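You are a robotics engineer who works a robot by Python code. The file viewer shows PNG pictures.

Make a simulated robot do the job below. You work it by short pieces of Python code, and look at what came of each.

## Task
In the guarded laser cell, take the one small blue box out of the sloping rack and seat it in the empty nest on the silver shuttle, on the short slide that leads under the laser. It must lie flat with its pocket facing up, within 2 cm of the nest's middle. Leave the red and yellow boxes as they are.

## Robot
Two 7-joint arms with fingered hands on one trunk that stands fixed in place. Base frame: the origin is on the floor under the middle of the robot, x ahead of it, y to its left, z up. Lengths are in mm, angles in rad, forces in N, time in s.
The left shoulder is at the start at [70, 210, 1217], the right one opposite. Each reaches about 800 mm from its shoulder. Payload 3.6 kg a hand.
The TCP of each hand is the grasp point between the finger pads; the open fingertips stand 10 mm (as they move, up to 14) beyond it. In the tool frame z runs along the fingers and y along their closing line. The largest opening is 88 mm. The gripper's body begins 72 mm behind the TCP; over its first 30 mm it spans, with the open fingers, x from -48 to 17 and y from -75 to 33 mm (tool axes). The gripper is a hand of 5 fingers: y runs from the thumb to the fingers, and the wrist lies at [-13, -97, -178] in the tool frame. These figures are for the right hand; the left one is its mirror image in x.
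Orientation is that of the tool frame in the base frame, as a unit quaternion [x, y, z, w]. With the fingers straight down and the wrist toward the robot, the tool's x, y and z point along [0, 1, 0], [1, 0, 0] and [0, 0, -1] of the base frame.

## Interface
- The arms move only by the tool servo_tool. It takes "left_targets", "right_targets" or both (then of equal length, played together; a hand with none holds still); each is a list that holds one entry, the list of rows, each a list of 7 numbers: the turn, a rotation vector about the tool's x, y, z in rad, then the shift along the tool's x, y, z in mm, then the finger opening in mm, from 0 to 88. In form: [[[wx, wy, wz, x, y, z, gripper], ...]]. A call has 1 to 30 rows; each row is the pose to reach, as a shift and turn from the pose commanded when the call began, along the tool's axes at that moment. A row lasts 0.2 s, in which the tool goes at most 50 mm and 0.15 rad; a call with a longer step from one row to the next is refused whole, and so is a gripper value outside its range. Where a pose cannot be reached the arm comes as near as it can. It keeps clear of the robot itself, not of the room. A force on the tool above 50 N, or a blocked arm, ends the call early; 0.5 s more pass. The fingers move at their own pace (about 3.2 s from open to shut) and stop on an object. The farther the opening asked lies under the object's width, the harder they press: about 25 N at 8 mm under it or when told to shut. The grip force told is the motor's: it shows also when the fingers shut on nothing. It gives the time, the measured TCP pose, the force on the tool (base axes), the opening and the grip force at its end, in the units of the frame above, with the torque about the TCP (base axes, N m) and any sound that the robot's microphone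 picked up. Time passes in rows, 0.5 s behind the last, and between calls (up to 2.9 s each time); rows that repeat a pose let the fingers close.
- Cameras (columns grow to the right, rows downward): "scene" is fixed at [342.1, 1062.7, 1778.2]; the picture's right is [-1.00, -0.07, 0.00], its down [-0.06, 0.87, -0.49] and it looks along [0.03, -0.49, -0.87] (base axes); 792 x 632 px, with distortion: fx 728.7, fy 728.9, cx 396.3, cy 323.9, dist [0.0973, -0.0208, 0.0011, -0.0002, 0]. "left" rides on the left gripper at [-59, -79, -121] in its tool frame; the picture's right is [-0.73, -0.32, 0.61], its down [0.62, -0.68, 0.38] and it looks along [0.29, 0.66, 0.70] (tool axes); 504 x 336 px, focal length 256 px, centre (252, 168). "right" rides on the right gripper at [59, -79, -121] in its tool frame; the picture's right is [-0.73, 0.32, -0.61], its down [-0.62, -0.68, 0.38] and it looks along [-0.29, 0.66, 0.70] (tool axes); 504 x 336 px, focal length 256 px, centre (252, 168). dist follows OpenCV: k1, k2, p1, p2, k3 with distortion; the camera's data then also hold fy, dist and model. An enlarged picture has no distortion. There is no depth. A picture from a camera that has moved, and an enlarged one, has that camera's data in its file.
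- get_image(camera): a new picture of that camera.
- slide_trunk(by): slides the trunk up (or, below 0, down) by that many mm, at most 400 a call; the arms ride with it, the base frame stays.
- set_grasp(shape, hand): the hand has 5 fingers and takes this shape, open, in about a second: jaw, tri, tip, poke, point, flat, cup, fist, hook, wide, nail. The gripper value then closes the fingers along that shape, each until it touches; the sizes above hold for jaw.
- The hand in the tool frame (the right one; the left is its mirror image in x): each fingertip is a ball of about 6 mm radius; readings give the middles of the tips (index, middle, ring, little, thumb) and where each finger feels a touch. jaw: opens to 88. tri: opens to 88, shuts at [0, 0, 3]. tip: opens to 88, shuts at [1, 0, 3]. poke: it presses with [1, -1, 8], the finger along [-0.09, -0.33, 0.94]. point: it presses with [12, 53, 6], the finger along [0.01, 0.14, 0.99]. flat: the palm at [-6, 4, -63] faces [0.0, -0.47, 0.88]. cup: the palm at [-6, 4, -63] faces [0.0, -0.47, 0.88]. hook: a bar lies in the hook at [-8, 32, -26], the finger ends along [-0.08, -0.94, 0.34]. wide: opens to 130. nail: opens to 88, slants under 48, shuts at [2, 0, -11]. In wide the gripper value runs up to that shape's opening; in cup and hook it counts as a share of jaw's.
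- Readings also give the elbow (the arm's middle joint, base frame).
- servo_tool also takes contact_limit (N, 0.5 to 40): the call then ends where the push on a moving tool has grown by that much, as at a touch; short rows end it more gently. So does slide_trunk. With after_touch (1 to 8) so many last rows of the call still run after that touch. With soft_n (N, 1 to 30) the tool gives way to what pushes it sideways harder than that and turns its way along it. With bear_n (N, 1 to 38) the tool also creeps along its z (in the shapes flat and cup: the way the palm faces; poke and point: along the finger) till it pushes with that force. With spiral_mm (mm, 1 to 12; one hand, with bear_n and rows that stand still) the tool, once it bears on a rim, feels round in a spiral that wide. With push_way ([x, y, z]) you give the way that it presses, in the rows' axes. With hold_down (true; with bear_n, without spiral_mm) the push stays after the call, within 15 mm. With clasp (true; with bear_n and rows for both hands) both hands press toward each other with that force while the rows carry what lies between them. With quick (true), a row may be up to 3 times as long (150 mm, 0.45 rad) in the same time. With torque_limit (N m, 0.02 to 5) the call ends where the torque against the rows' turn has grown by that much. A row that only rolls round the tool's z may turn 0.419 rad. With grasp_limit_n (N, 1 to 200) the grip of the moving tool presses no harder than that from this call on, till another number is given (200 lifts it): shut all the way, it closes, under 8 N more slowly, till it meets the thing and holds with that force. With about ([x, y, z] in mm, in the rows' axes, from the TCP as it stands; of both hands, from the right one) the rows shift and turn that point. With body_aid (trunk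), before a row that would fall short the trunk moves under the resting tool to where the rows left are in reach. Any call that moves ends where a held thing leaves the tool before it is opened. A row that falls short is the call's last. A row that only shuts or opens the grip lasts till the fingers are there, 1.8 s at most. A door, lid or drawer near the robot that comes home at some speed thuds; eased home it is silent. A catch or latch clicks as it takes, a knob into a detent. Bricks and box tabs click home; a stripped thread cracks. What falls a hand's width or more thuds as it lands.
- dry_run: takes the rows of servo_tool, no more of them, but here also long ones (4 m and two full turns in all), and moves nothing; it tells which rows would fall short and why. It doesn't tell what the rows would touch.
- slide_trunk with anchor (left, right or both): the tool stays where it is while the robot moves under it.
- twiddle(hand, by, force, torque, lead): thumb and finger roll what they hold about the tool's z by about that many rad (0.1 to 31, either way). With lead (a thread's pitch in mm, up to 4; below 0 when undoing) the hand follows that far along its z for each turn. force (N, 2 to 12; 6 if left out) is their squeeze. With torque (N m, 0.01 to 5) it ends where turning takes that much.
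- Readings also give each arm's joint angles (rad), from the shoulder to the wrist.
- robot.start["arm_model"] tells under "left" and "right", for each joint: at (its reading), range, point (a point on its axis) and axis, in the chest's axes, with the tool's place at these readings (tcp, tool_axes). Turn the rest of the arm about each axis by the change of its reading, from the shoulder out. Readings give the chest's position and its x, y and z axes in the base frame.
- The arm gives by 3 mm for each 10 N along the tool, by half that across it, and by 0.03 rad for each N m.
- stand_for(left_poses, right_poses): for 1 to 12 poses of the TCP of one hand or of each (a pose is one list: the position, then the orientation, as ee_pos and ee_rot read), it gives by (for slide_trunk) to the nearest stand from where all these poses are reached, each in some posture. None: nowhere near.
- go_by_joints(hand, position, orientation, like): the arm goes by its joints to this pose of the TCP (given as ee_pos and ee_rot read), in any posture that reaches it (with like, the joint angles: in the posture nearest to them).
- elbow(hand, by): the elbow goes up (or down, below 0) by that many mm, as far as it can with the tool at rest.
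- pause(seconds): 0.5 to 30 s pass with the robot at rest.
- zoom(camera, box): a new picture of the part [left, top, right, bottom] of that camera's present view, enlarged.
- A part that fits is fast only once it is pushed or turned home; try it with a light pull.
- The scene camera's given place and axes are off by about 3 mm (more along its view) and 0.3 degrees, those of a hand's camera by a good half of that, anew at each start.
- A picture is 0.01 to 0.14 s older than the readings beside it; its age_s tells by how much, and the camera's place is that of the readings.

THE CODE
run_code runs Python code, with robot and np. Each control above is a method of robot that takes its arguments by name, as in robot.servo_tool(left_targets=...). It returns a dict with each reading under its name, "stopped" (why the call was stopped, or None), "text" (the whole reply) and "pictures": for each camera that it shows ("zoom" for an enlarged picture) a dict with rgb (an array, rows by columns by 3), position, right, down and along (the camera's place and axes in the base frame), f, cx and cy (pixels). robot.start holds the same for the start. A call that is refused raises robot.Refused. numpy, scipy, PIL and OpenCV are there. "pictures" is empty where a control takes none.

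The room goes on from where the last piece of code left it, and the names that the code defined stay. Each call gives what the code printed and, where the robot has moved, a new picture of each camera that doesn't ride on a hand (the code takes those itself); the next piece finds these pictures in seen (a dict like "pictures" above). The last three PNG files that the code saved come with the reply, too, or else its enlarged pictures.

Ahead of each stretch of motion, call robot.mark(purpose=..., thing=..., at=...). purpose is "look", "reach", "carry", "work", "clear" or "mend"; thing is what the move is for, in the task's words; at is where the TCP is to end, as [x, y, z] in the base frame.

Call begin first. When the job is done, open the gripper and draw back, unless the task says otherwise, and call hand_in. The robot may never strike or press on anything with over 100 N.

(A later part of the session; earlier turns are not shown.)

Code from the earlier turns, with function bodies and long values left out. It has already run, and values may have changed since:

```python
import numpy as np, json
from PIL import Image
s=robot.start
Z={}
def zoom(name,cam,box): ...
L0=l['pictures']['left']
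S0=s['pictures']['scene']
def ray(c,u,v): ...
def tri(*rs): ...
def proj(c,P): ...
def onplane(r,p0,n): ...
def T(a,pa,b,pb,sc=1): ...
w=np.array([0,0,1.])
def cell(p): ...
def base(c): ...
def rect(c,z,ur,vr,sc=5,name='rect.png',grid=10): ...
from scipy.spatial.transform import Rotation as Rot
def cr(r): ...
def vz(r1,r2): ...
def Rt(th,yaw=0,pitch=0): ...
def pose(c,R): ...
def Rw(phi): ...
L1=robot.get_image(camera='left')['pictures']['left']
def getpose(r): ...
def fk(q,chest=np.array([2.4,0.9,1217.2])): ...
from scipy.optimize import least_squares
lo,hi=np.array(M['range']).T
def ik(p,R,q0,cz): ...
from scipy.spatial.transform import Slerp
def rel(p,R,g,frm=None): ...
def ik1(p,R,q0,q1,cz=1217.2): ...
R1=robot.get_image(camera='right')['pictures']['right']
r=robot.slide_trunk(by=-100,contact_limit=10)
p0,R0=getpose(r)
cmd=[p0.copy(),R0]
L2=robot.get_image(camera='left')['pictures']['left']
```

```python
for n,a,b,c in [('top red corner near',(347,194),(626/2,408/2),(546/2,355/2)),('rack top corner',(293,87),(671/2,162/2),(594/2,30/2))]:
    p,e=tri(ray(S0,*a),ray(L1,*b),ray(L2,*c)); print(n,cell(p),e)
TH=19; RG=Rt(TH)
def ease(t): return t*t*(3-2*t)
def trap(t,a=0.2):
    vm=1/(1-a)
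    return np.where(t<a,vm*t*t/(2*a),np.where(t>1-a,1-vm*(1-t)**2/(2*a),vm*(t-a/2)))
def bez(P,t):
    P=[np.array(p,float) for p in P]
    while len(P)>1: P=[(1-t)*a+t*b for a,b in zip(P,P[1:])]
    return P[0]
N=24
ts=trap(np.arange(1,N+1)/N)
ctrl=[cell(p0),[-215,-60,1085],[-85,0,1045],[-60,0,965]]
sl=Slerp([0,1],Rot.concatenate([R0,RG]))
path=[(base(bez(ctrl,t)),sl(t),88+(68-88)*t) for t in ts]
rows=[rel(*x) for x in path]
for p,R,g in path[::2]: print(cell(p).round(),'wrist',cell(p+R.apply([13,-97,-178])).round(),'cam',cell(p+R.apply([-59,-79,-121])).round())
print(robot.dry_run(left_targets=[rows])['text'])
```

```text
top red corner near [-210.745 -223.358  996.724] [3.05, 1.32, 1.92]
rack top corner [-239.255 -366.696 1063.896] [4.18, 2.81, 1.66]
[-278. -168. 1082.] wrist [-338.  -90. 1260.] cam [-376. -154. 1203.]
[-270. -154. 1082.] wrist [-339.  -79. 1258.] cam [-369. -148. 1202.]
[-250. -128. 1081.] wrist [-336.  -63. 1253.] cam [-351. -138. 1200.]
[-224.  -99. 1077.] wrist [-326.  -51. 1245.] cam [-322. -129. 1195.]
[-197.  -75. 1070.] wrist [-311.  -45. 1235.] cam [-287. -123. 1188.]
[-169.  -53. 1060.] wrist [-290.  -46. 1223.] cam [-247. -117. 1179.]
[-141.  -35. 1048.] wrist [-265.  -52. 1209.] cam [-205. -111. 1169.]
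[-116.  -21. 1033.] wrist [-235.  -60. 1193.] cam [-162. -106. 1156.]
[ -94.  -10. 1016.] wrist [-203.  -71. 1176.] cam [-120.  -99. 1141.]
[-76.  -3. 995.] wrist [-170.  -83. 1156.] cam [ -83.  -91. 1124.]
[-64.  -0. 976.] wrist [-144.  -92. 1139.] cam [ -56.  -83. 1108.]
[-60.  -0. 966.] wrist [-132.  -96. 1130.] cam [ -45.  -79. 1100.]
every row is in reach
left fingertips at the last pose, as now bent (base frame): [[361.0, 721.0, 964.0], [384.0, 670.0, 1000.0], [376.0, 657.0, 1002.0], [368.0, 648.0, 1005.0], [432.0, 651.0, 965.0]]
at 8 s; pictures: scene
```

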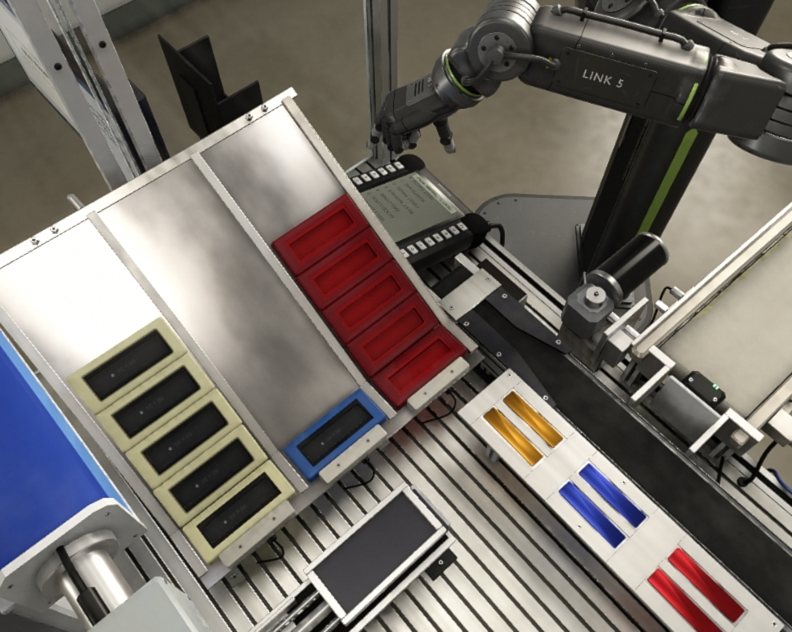

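```python
def brief(r):
    p,R=getpose(r)
    print('t',r['time_s'],'stopped',r['stopped'],'| cell',cell(p),'cmd',cell(cmd[0]),'rot err',np.degrees((R*cmd[1].inv()).as_rotvec()))
    for ln in r['text'].split('\n'):
        if not ln.startswith(('right_','time_s','trunk t','chest a')): print('  ',ln)
def go(path,**kw):
    global r
    rows=[rel(*x) for x in path]
    r=robot.servo_tool(left_targets=[rows],**kw)
    if r['stopped']: cmd[:]=getpose(r)
    else: cmd[:]=[np.array(path[-1][0]),path[-1][1]]
    brief(r); return r
path=[(base(bez(ctrl,t)),sl(t),88+(64-88)*t) for t in ts]
go(path)
L3=robot.get_image(camera='left')['pictures']['left']; r3=r
Image.fromarray(L3['rgb']).resize((1512,1008),Image.BICUBIC).save('l.png')
```

```text
t 13.6 stopped None | cell [-61.467  -0.135 966.6  ] cmd [-60.  -0. 965.] rot err [ 0.178 -0.013  0.014]
   left_ee_pos: [396.3, 685.5, 966.6]
   left_ee_rot: [-0.38, 0.91, 0.065, 0.153]
   left_ft_force: [0.4, 0.3, -0.4]
   left_wrist_torque: [0.02, 0.0, 0.02]
   left_gripper_width: 61.9
   left_grip_force: 0.0
   left_shape: tip
   left_fingertips: [[-0.6, 38.3, 2.7], [6.5, -3.0, -39.4], [21.0, -6.1, -46.0], [30.7, -6.7, -51.7], [0.1, -39.0, 2.5]]
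   left_joint angles: [-0.452, 2.194, -0.244, 1.407, 1.59, -1.216, 2.506]
   left_elbow: [169.6, 460.8, 1259.9]
   left joints allow a turn about the tool's z of: [3.142, -0.698]
   chest position: [3.7, 1.2, 1117.4]
at 14 s; pictures: scene, l.png
```

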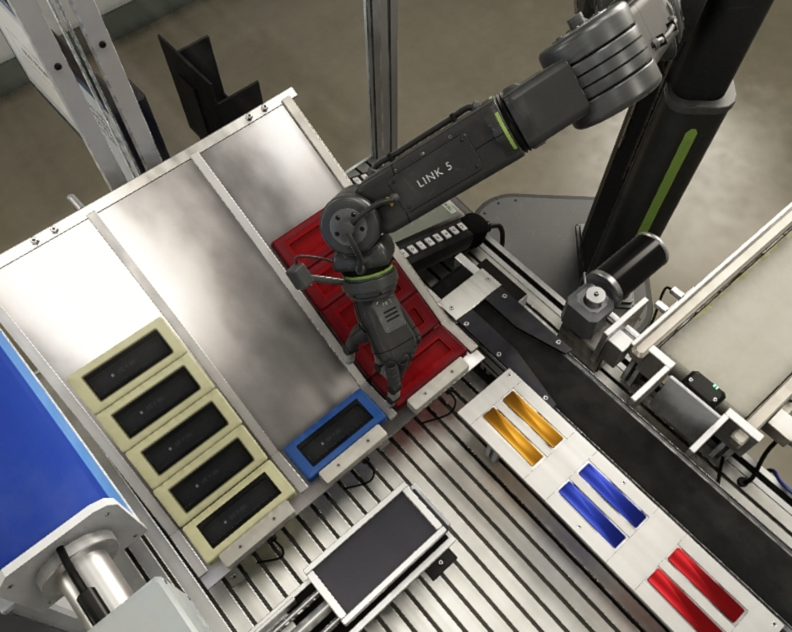

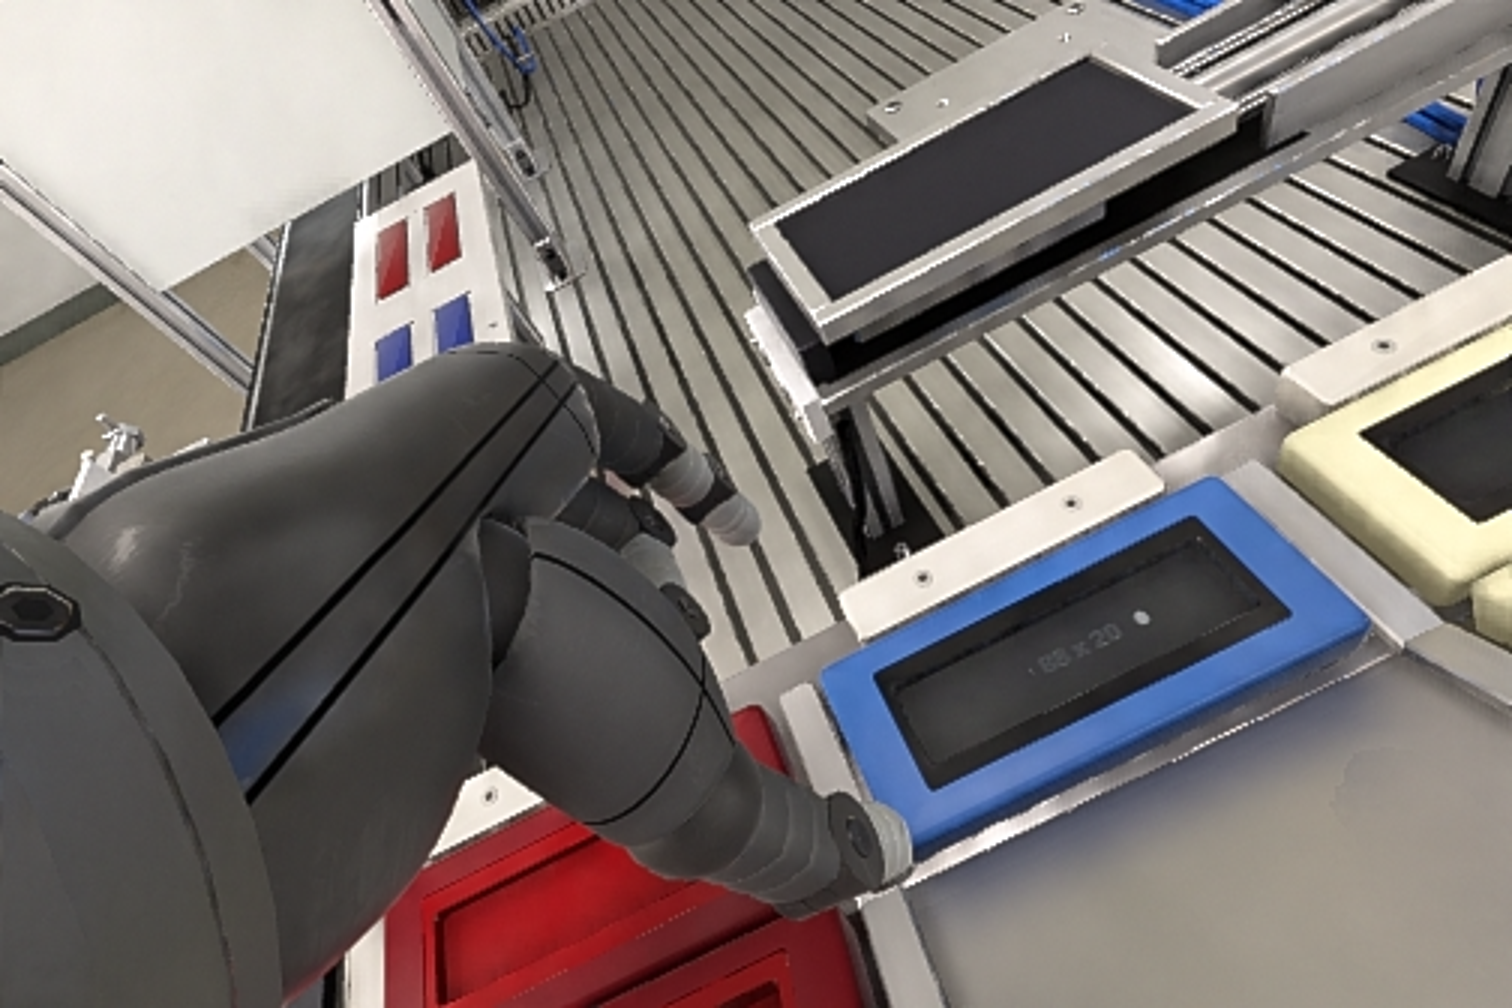

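```python
def up(n,k=3): 
    a=Z[n]['rgb']; Image.fromarray(a).resize((a.shape[1]*k,a.shape[0]*k),Image.BICUBIC).save(n+'.png')
zoom('c1','left',[220,150,385,300]); up('c1')
zoom('c2','left',[335,135,470,225]); up('c2')
zoom('c3','left',[240,5,420,125]); up('c3')
```

```text
c1 (336, 504, 3) 573.0 138.9 40.3
c2 (336, 504, 3) 954.9 -309.9 123.2
c3 (336, 504, 3) 716.2 33.6 456.4
at 14 s; pictures: c1.png, c2.png, c3.png
```

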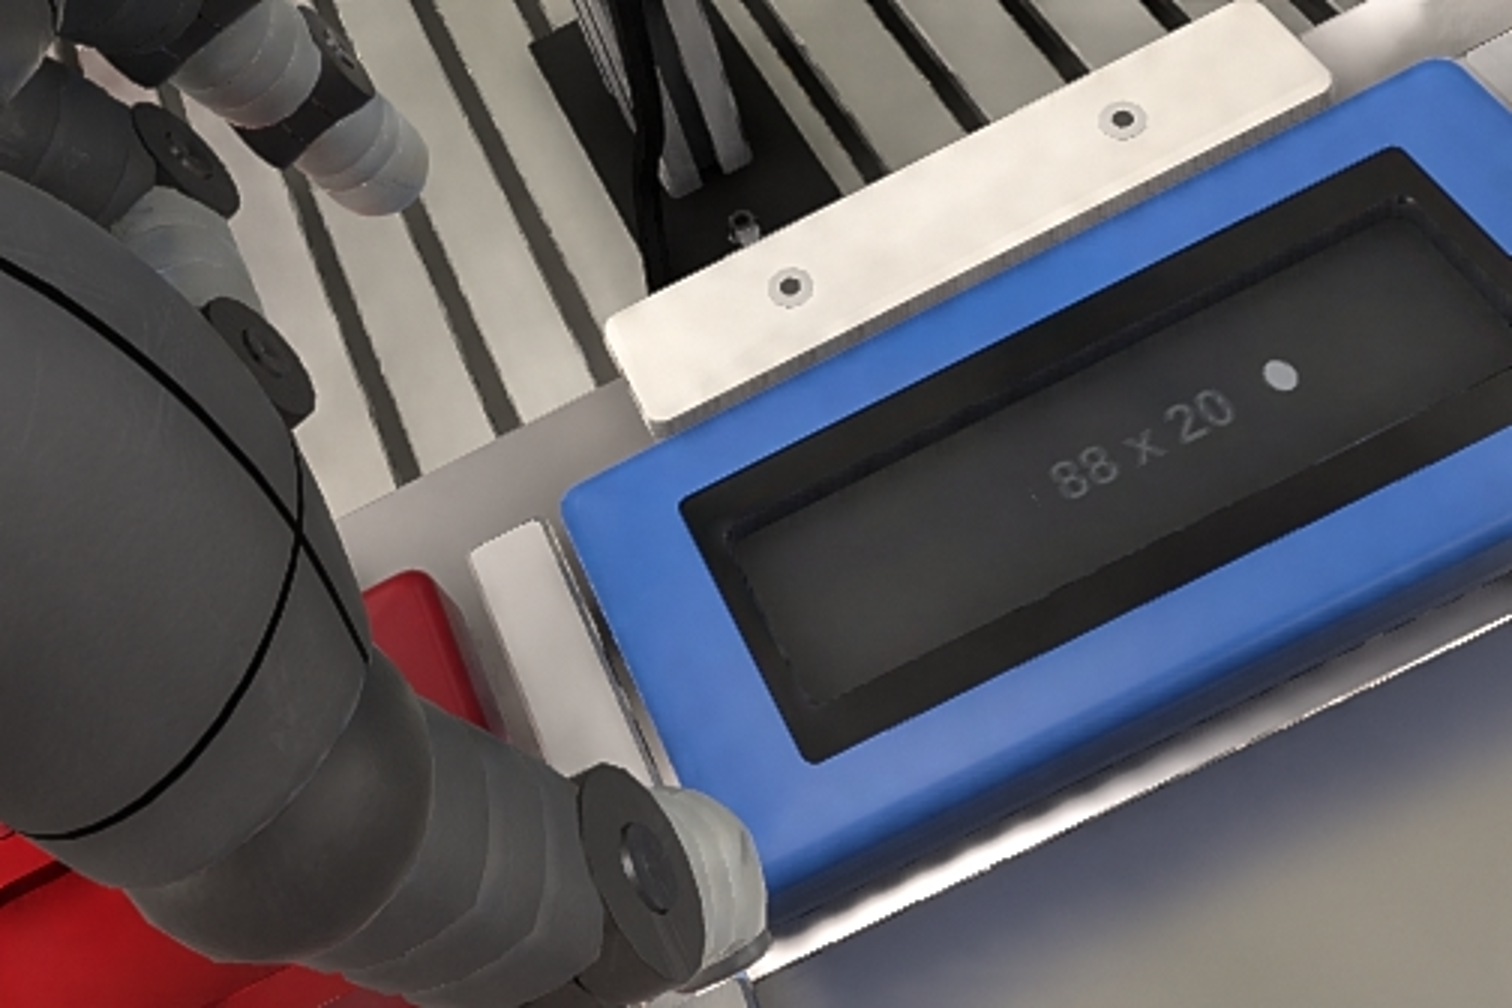

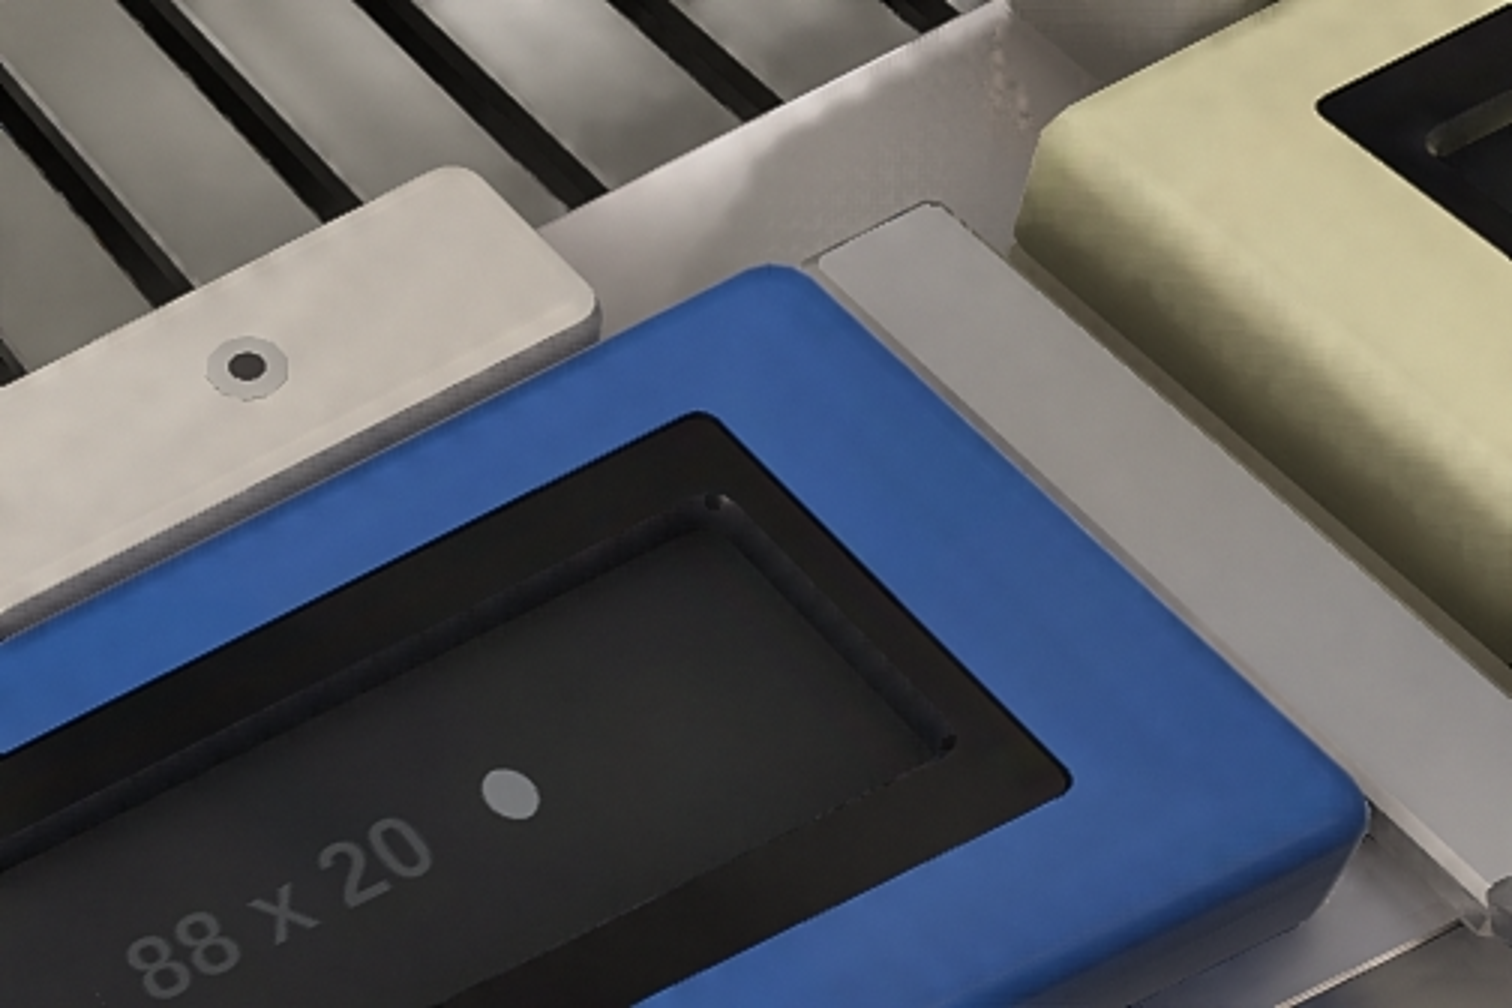

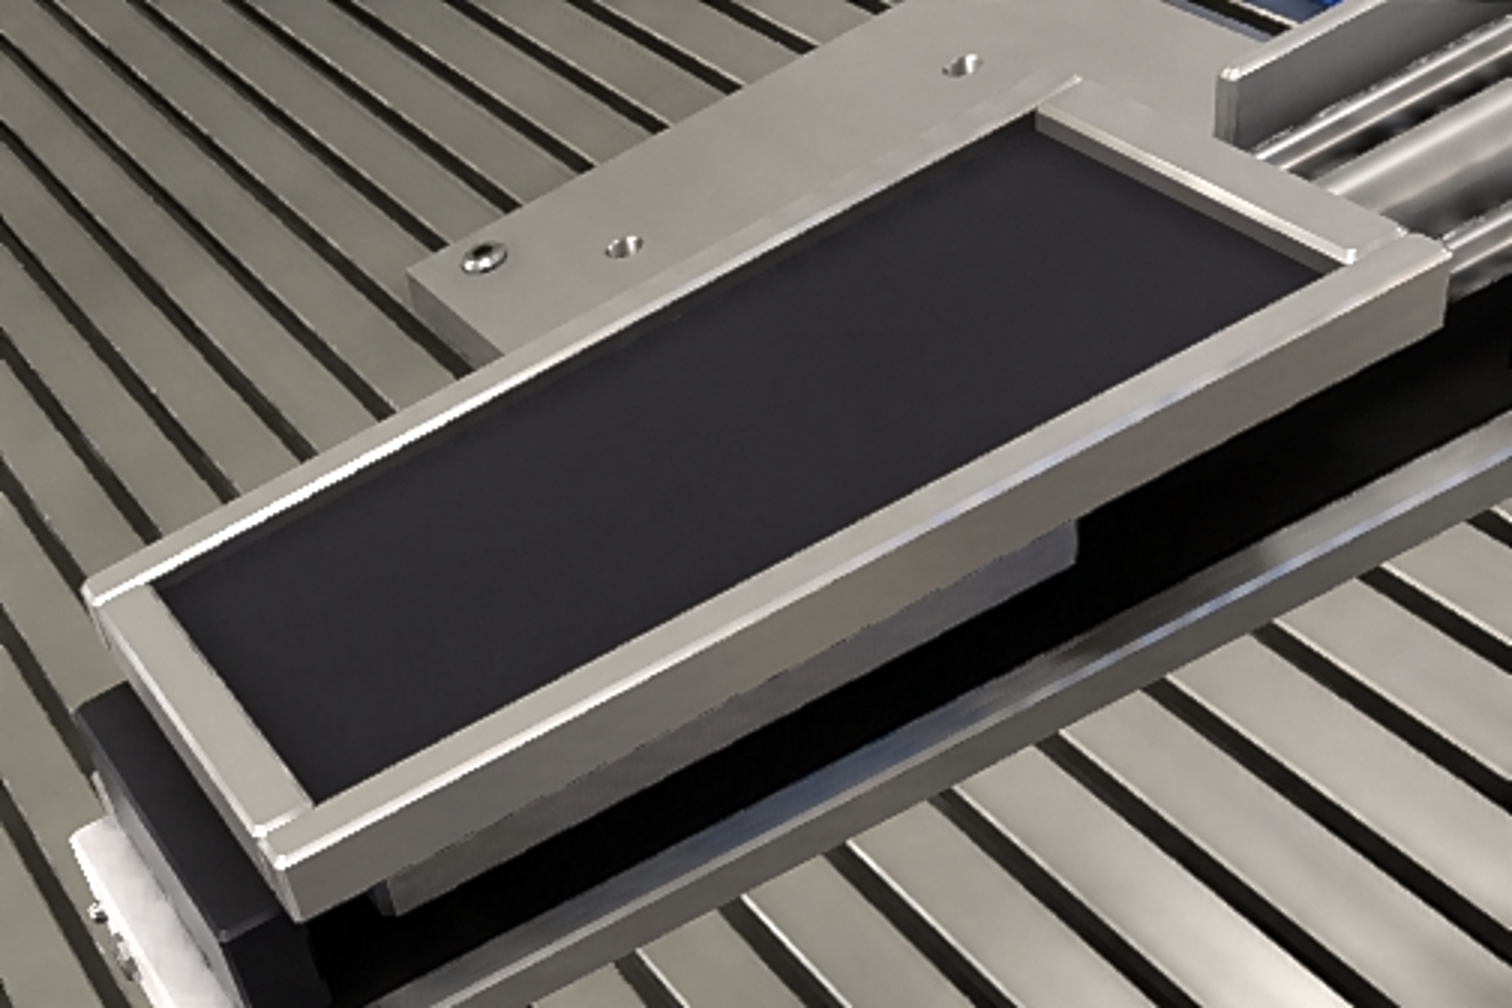

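```python
zoom('c4','scene',[325,320,435,420]); up('c4',2)
p3,R3=getpose(r3); tips3=p3+R3.apply(np.array(r3['left_fingertips']))
print(proj(Z['c4'],tips3)*2, proj(Z['c1'],tips3)*3)
```

```text
c4 (632, 792, 3) 4619.9 499.1 24.5
[[ 950.521 1072.681]
 [ 821.83   477.517]
 [ 926.529  349.542]
 [1009.486  266.314]
 [ 437.174  525.643]] [[ 380.256  159.924]
 [ 123.715  403.208]
 [ -72.316  529.41 ]
 [-225.228  595.017]
 [ 688.965  886.005]]
at 14 s; pictures: c4.png
```

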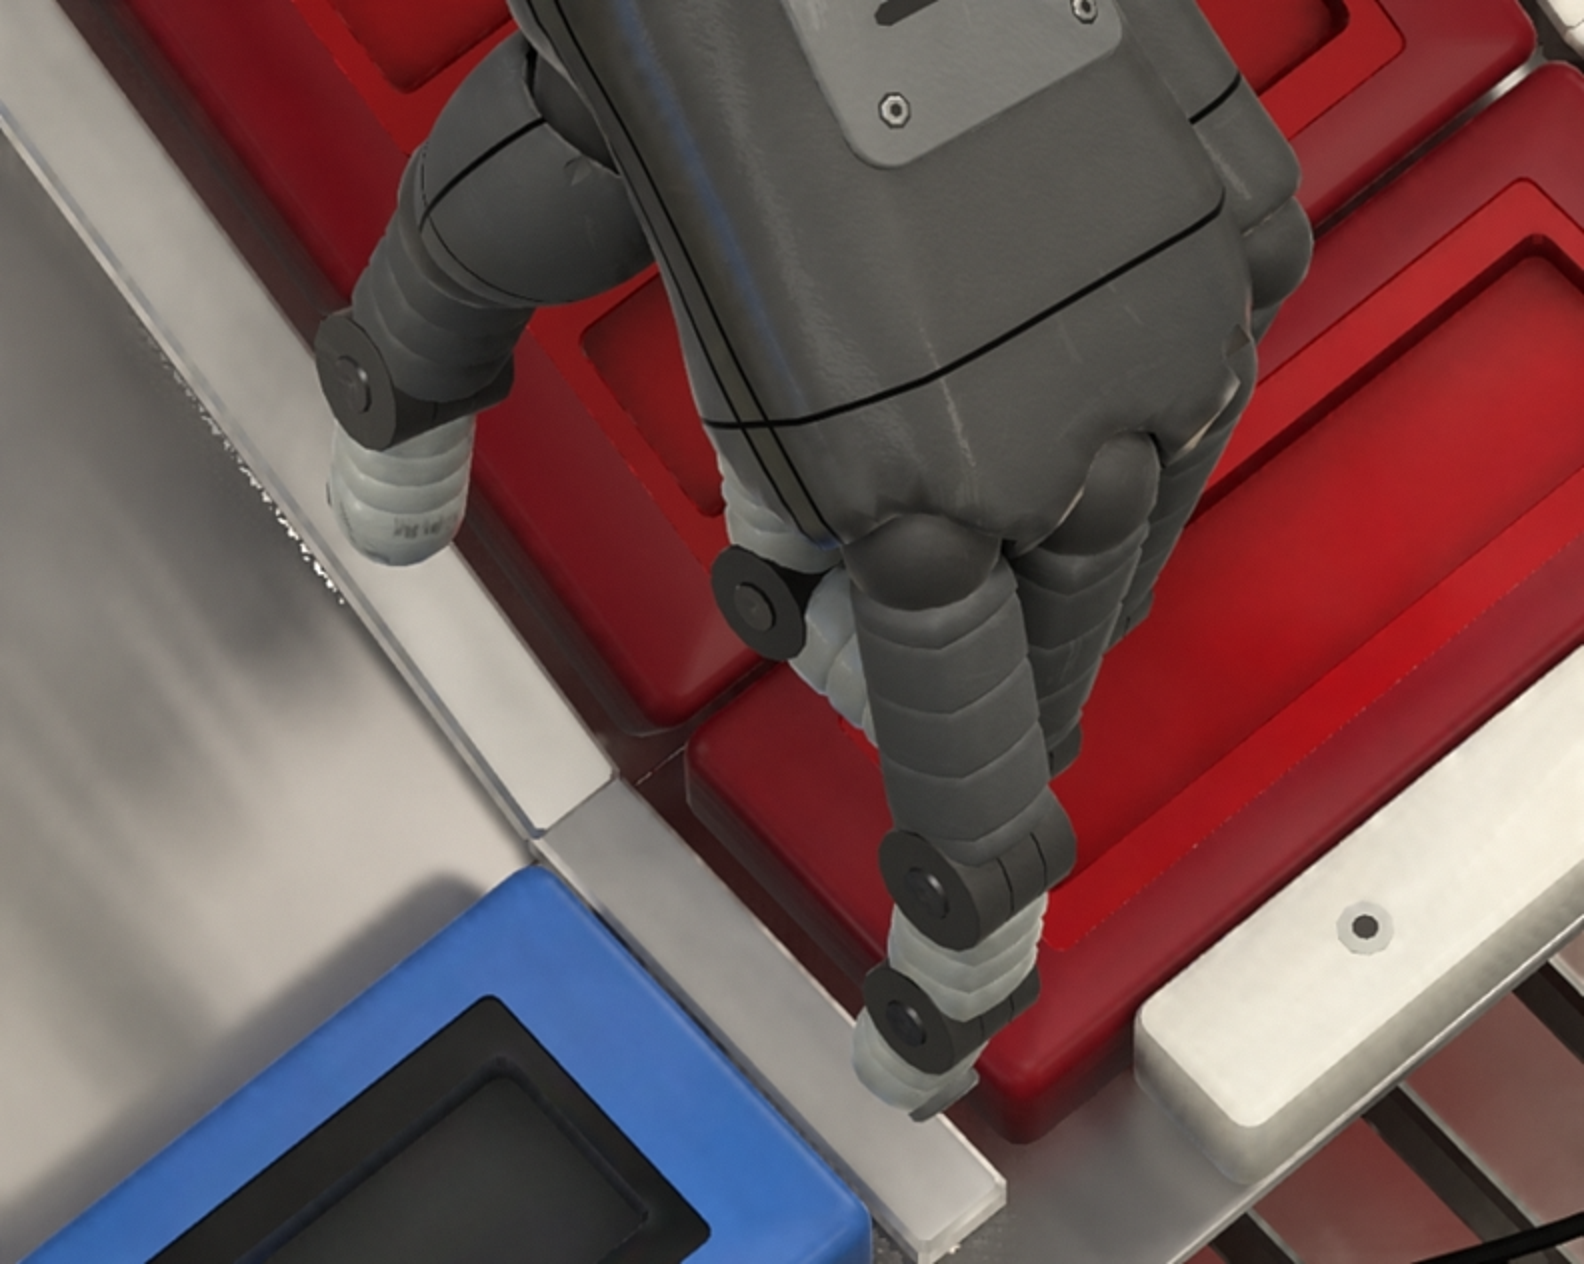

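```python
def camtool(c,p,R):
    Rc=Rot.from_matrix(np.array([c['right'],c['down'],c['along']]).T)
    return R.inv().apply(c['position']-p), np.degrees((R.inv()*Rc).as_rotvec())
print(camtool(L0,*getpose(s)))
print(camtool(L1,np.array([364.0,411.4,1181.4]),Rot.from_quat([.707,.707,0,.001])))
print(camtool(Z['lh'],np.array([364.0,411.4,1181.4]),Rot.from_quat([.707,.707,0,.001])))
print(camtool(L2,p0,R0))
print(camtool(L3,p3,R3)); print(camtool(Z['c1'],p3,R3))
print(fk(r3['left_joint angles'],np.array(r3['chest position']))[0],p3)
```

```text
(array([ -58.9  ,  -80.557, -121.328]), array([ -39.308,  -45.496, -136.173]))
(array([ -58.972,  -80.728, -121.331]), array([ -39.338,  -45.53 , -136.14 ]))
(array([ -58.972,  -80.728, -121.331]), array([ -39.338,  -45.53 , -136.14 ]))
(array([ -57.473,  -80.027, -122.032]), array([ -39.411,  -45.565, -136.28 ]))
(array([ -58.097,  -77.818, -121.21 ]), array([ -39.416,  -45.661, -136.227]))
(array([ -58.097,  -77.818, -121.21 ]), array([ -39.416,  -45.661, -136.227]))
[394.583 683.326 968.042] [396.3 685.5 966.6]
at 14 s; pictures: none, as the robot has not moved
```

```python
def sc_(p,k): return ((p[0]+.5)/k-.5,(p[1]+.5)/k-.5)
tipsA=np.array([[0.0,49.0,1.2],[-0.2,-50.1,1.6]]); tipsB=np.array(r3['left_fingertips'])[[0,4]]
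hp={0:(np.array([363.7,411.4,1181.35]),Rot.from_quat([.707,.707,.0005,.001])),3:(p3,R3)}
obs=[]  # (zoom name, hand pose id or None, feature, px, sigma)
def add(zn,h,k,d,sig=1.0):
    for f,p in d.items(): obs.append((zn,h,f,sc_(p,k),sig))
add('sb1',None,1,{'A':(286,289),'D':(422,449),'dot':(493,265),'sf':(620,436)},1.5)
add('sb2',None,1,{'B':(287,186),'C':(426,337),'sn':(380,518),'dot':(19,540)},1.5)
add('lb1',0,3,{'A':(316,308),'D':(208,638),'B':(904,680),'dot':(440,573),'sf':(264,926)})
add('c1',3,3,{'C':(678,502),'B':(807,766),'D':(1396,145),'dot':(1280,375),'sn':(790,287),'sf':(1122,120)},.7)
add('c2',3,3,{'D':(702,408),'A':(1075,787),'dot':(510,794),'sf':(247,367)})
add('c3',3,3,{'n00':(281,861),'n10':(1447,255),'n11':(1078,78),'n01':(87,588)},1.5)
add('sn2',None,1,{'n00':(205,56),'n01':(509,388)},3)
add('sn1',None,1,{'n10':(163,96),'n11':(533,556)},3)
add('c1',3,3,{('t',3,tuple(tipsB[0])):(373,158),('t',3,tuple(tipsB[1])):(680,877)},2)
add('c4',None,2,{('t',3,tuple(tipsB[0])):(908,1053),('t',3,tuple(tipsB[1])):(397,502)},2.5)
add('sh2',None,2,{('t',0,tuple(tipsA[0])):(170,893),('t',0,tuple(tipsA[1])):(1308,945)},3)
Rm0=Rot.from_rotvec(np.radians([-39.37,-45.56,-136.2])); tm0=np.array([-58.6,-79.2,-121.3])
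Rs0=Rot.from_matrix(np.array([S0['right'],S0['down'],S0['along']]).T); ts0=np.array(S0['position'])
def solve():
    global X,feat,hids
    feat=sorted({o[2] for o in obs if isinstance(o[2],str)}); hids=sorted(hp)
    x0=np.zeros(12+6*len(hids)+3*len(feat))
    for i,f in enumerate(feat):
        x0[12+6*len(hids)+3*i:][:3]=tri(*[ray(Z[o[0]],*o[3]) for o in obs if o[2]==f])[0]
    def res(x):
        out=[x[0:3]/3.5,x[3:6]/.3,x[6:9]/1.8,x[9:12]/.18]
        for i in range(len(hids)): out+= [x[12+6*i:][:3]/1.0,x[15+6*i:][:3]/.15]
        for zn,h,f,p,sg in obs:
            out.append((proj(cam(zn,h,x),pt(f,x))[0]-p)/sg)
        return np.concatenate(out)
    o=least_squares(res,x0); X=o.x; print('cost',o.cost,'n',len(o.fun)-len(x0),'\nscene',X[:6],'mount',X[6:12],'\nposes',X[12:12+6*len(hids)].reshape(-1,6))
def hpose(h,x=None):
    x=X if x is None else x
    i=hids.index(h); return hp[h][0]+x[12+6*i:][:3],Rot.from_rotvec(np.radians(x[15+6*i:][:3]))*hp[h][1]
def pt(f,x=None):
    x=X if x is None else x
    if isinstance(f,str): return x[12+6*len(hids)+3*feat.index(f):][:3]
    p,R=hpose(f[1],x); return p+R.apply(f[2])
def cam(zn,h,x=None):
    x=X if x is None else x
    c=dict(Z[zn] if isinstance(zn,str) else zn)
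    if h is None: t=ts0+x[:3]; R=Rot.from_rotvec(np.radians(x[3:6]))*Rs0
    else:
        p,Rh=hpose(h,x) if isinstance(h,int) else h
        t=p+Rh.apply(tm0+x[6:9]); R=Rh*Rot.from_rotvec(np.radians(x[9:12]))*Rm0
    m=R.as_matrix(); c.update(position=t,right=m[:,0],down=m[:,1],along=m[:,2]); return c
solve()
for f in feat: print(f,cell(pt(f)))
print('hand',cell(hpose(3)[0]))
zt=np.mean([pt(f)[2] for f in 'ABCD'])
rect(cam('c1',3),zt,(-90,20),(-45,55),10,'r1.png',5)
rect(cam('sb2',None),zt,(-90,20),(-45,55),10,'r2.png',5)
zn_=np.mean([pt(f)[2] for f in ('n00','n01','n10','n11')])
a=rect(cam('sn',None),zn_,(-25,145),(105,200),7,'r3.png',5);b=rect(cam('c3',3),zn_,(-25,145),(105,200),7,'r3.png',5)
Image.fromarray(np.vstack([a,b])).save('r3.png')
```

```text
cost 10.477688447754272 n 41 
scene [-1.827  0.205 -0.545  0.123  0.016 -0.324] mount [-0.157  0.392 -0.57   0.016 -0.053 -0.087] 
poses [[ 0.25  -0.252 -0.194 -0.041  0.044 -0.026]
 [-0.101  0.235  0.239 -0.02  -0.018  0.055]]
A [ 48.81  -16.453 901.202]
B [-49.47  -15.9   901.218]
C [-49.089  19.49  901.204]
D [ 48.994  18.79  901.516]
dot [ 21.104   1.199 897.48 ]
n00 [-11.998 116.893 941.16 ]
n01 [-11.901 188.972 940.386]
n10 [134.113 115.807 940.379]
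n11 [134.849 187.037 939.217]
sf [ 24.85   38.216 903.129]
sn [-23.108  38.538 903.018]
hand [-61.37    0.101 966.839]
at 14 s; pictures: r1.png, r2.png, r3.png
```

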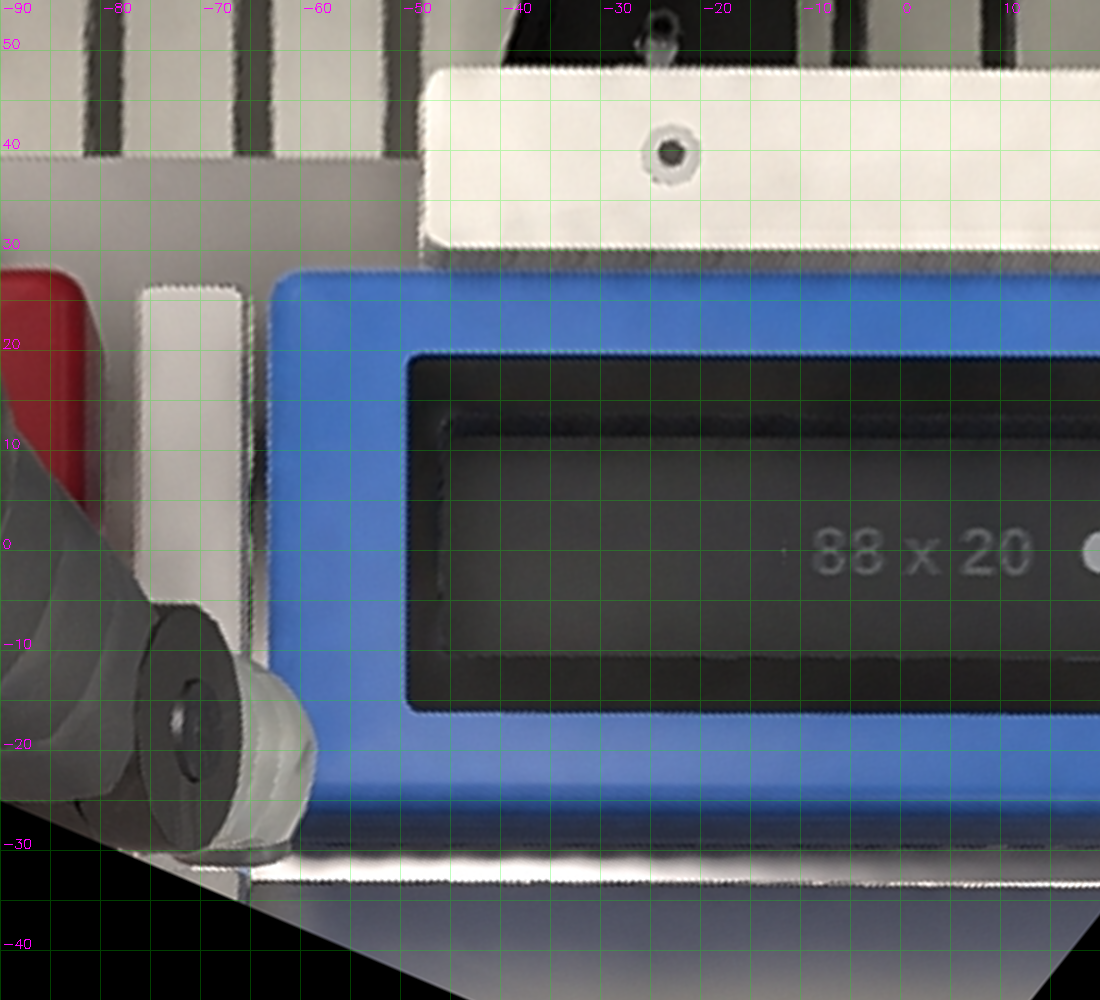

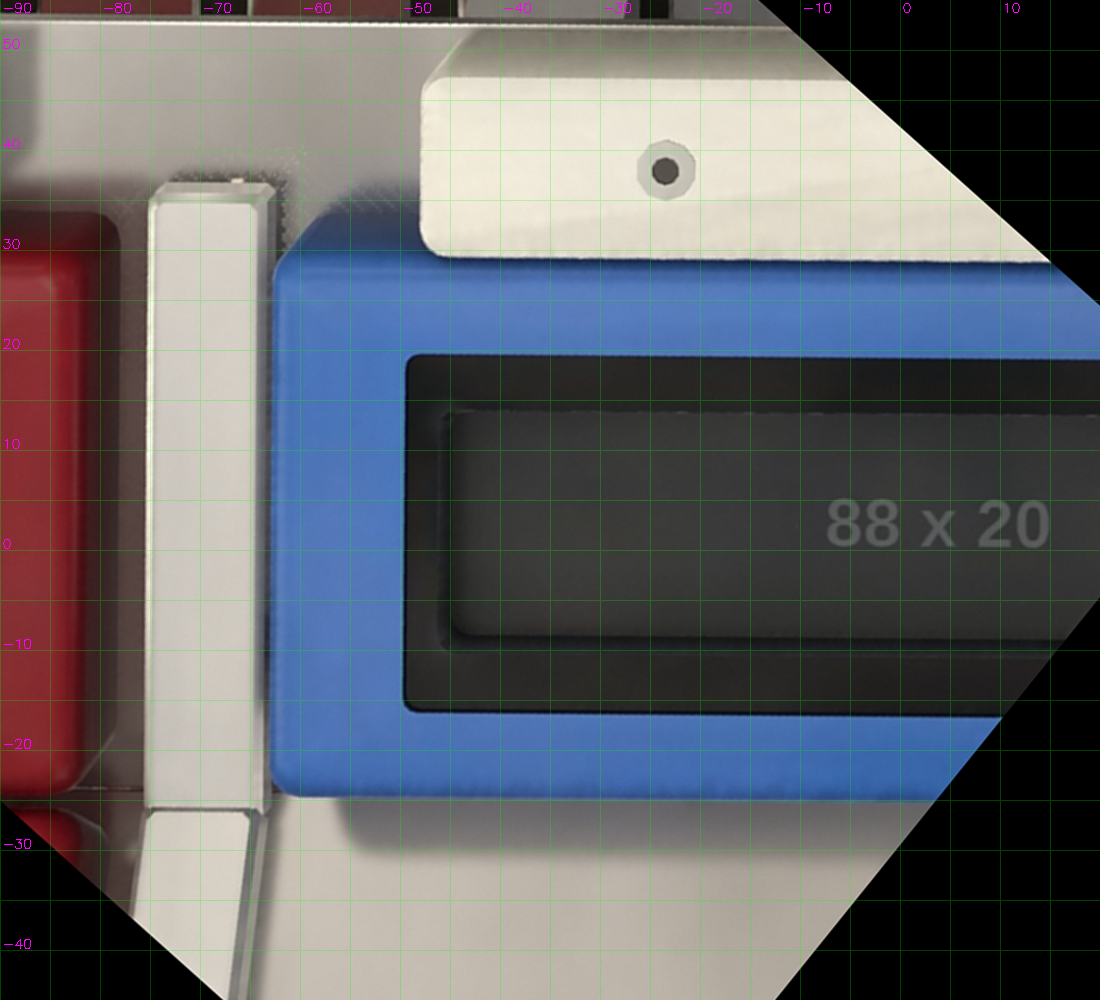

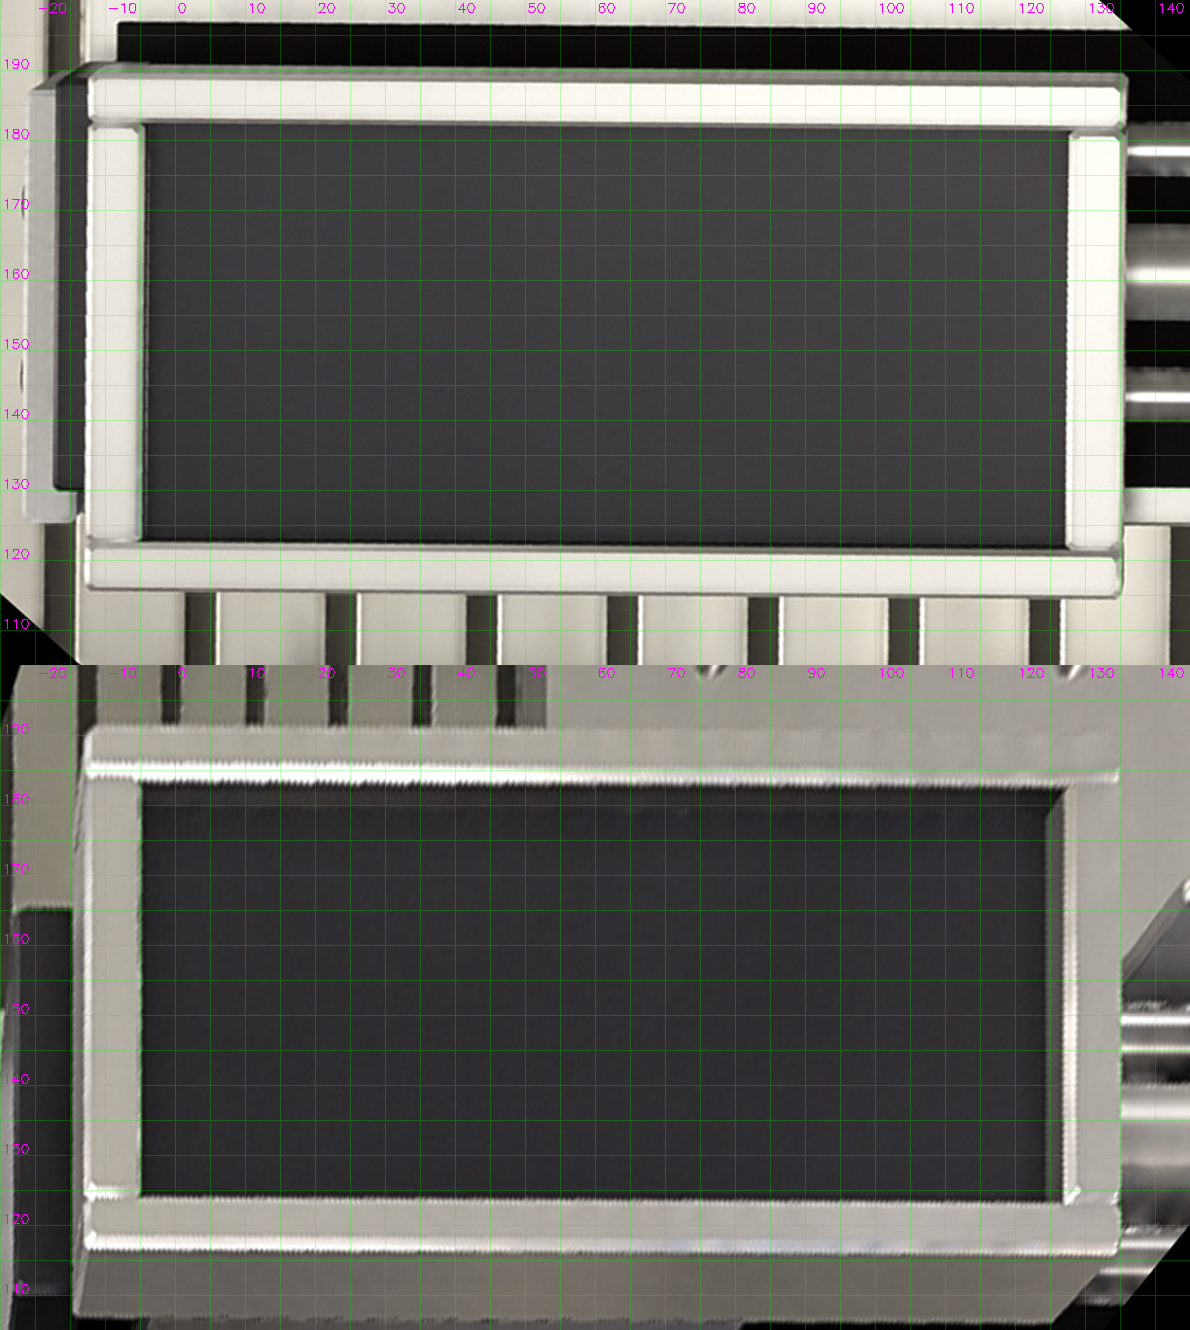

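```python
cmd[0]=hpose(3)[0].copy()
def line(c1,n,g0,g1=None,R=None,a=0.3):
    c0=cell(cmd[0]); g1=g0 if g1 is None else g1
    sl=Slerp([0,1],Rot.concatenate([cmd[1],R if R is not None else cmd[1]]))
    return [(base(c0+(np.array(c1)-c0)*t),sl(min(1,t)),g0+(g1-g0)*t) for t in trap(np.arange(1,n+1)/n,a)]
RG=Rt(TH,-0.4)
robot.mark(purpose='reach',thing='small blue box',at=[float(x) for x in base([-56.5,1.7,899])])
go(line([-56.8,2.2,913],6,64,R=RG))
r4=r; hp[4]=getpose(r)
zoom('d1','left',[210,150,390,310]); up('d1')
zoom('d2','scene',[320,345,430,445]); up('d2',2)
```

```text
t 15.4 stopped None | cell [-57.987   2.319 912.6  ] cmd [-56.8   2.2 913. ] rot err [0.206 0.018 0.162]
   left_ee_pos: [397.0, 689.7, 912.6]
   left_ee_rot: [-0.378, 0.911, 0.065, 0.153]
   left_ft_force: [-0.1, 0.2, 0.5]
   left_wrist_torque: [-0.03, 0.0, 0.01]
   left_gripper_width: 61.9
   left_grip_force: 0.0
   left_shape: tip
   left_fingertips: [[-0.6, 38.3, 2.7], [6.5, -3.0, -39.4], [21.0, -6.1, -46.0], [30.7, -6.7, -51.7], [0.1, -39.0, 2.5]]
   left_joint angles: [-0.618, 2.155, -0.195, 1.374, 1.559, -1.124, 2.571]
   left_elbow: [190.8, 470.6, 1235.0]
   left joints allow a turn about the tool's z of: [3.316, -0.873]
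   chest position: [4.3, 2.2, 1117.1]
d1 (336, 504, 3) 537.1 151.2 37.8
d2 (632, 792, 3) 4627.4 531.1 -133.9
at 15 s; pictures: scene, d1.png, d2.png
```

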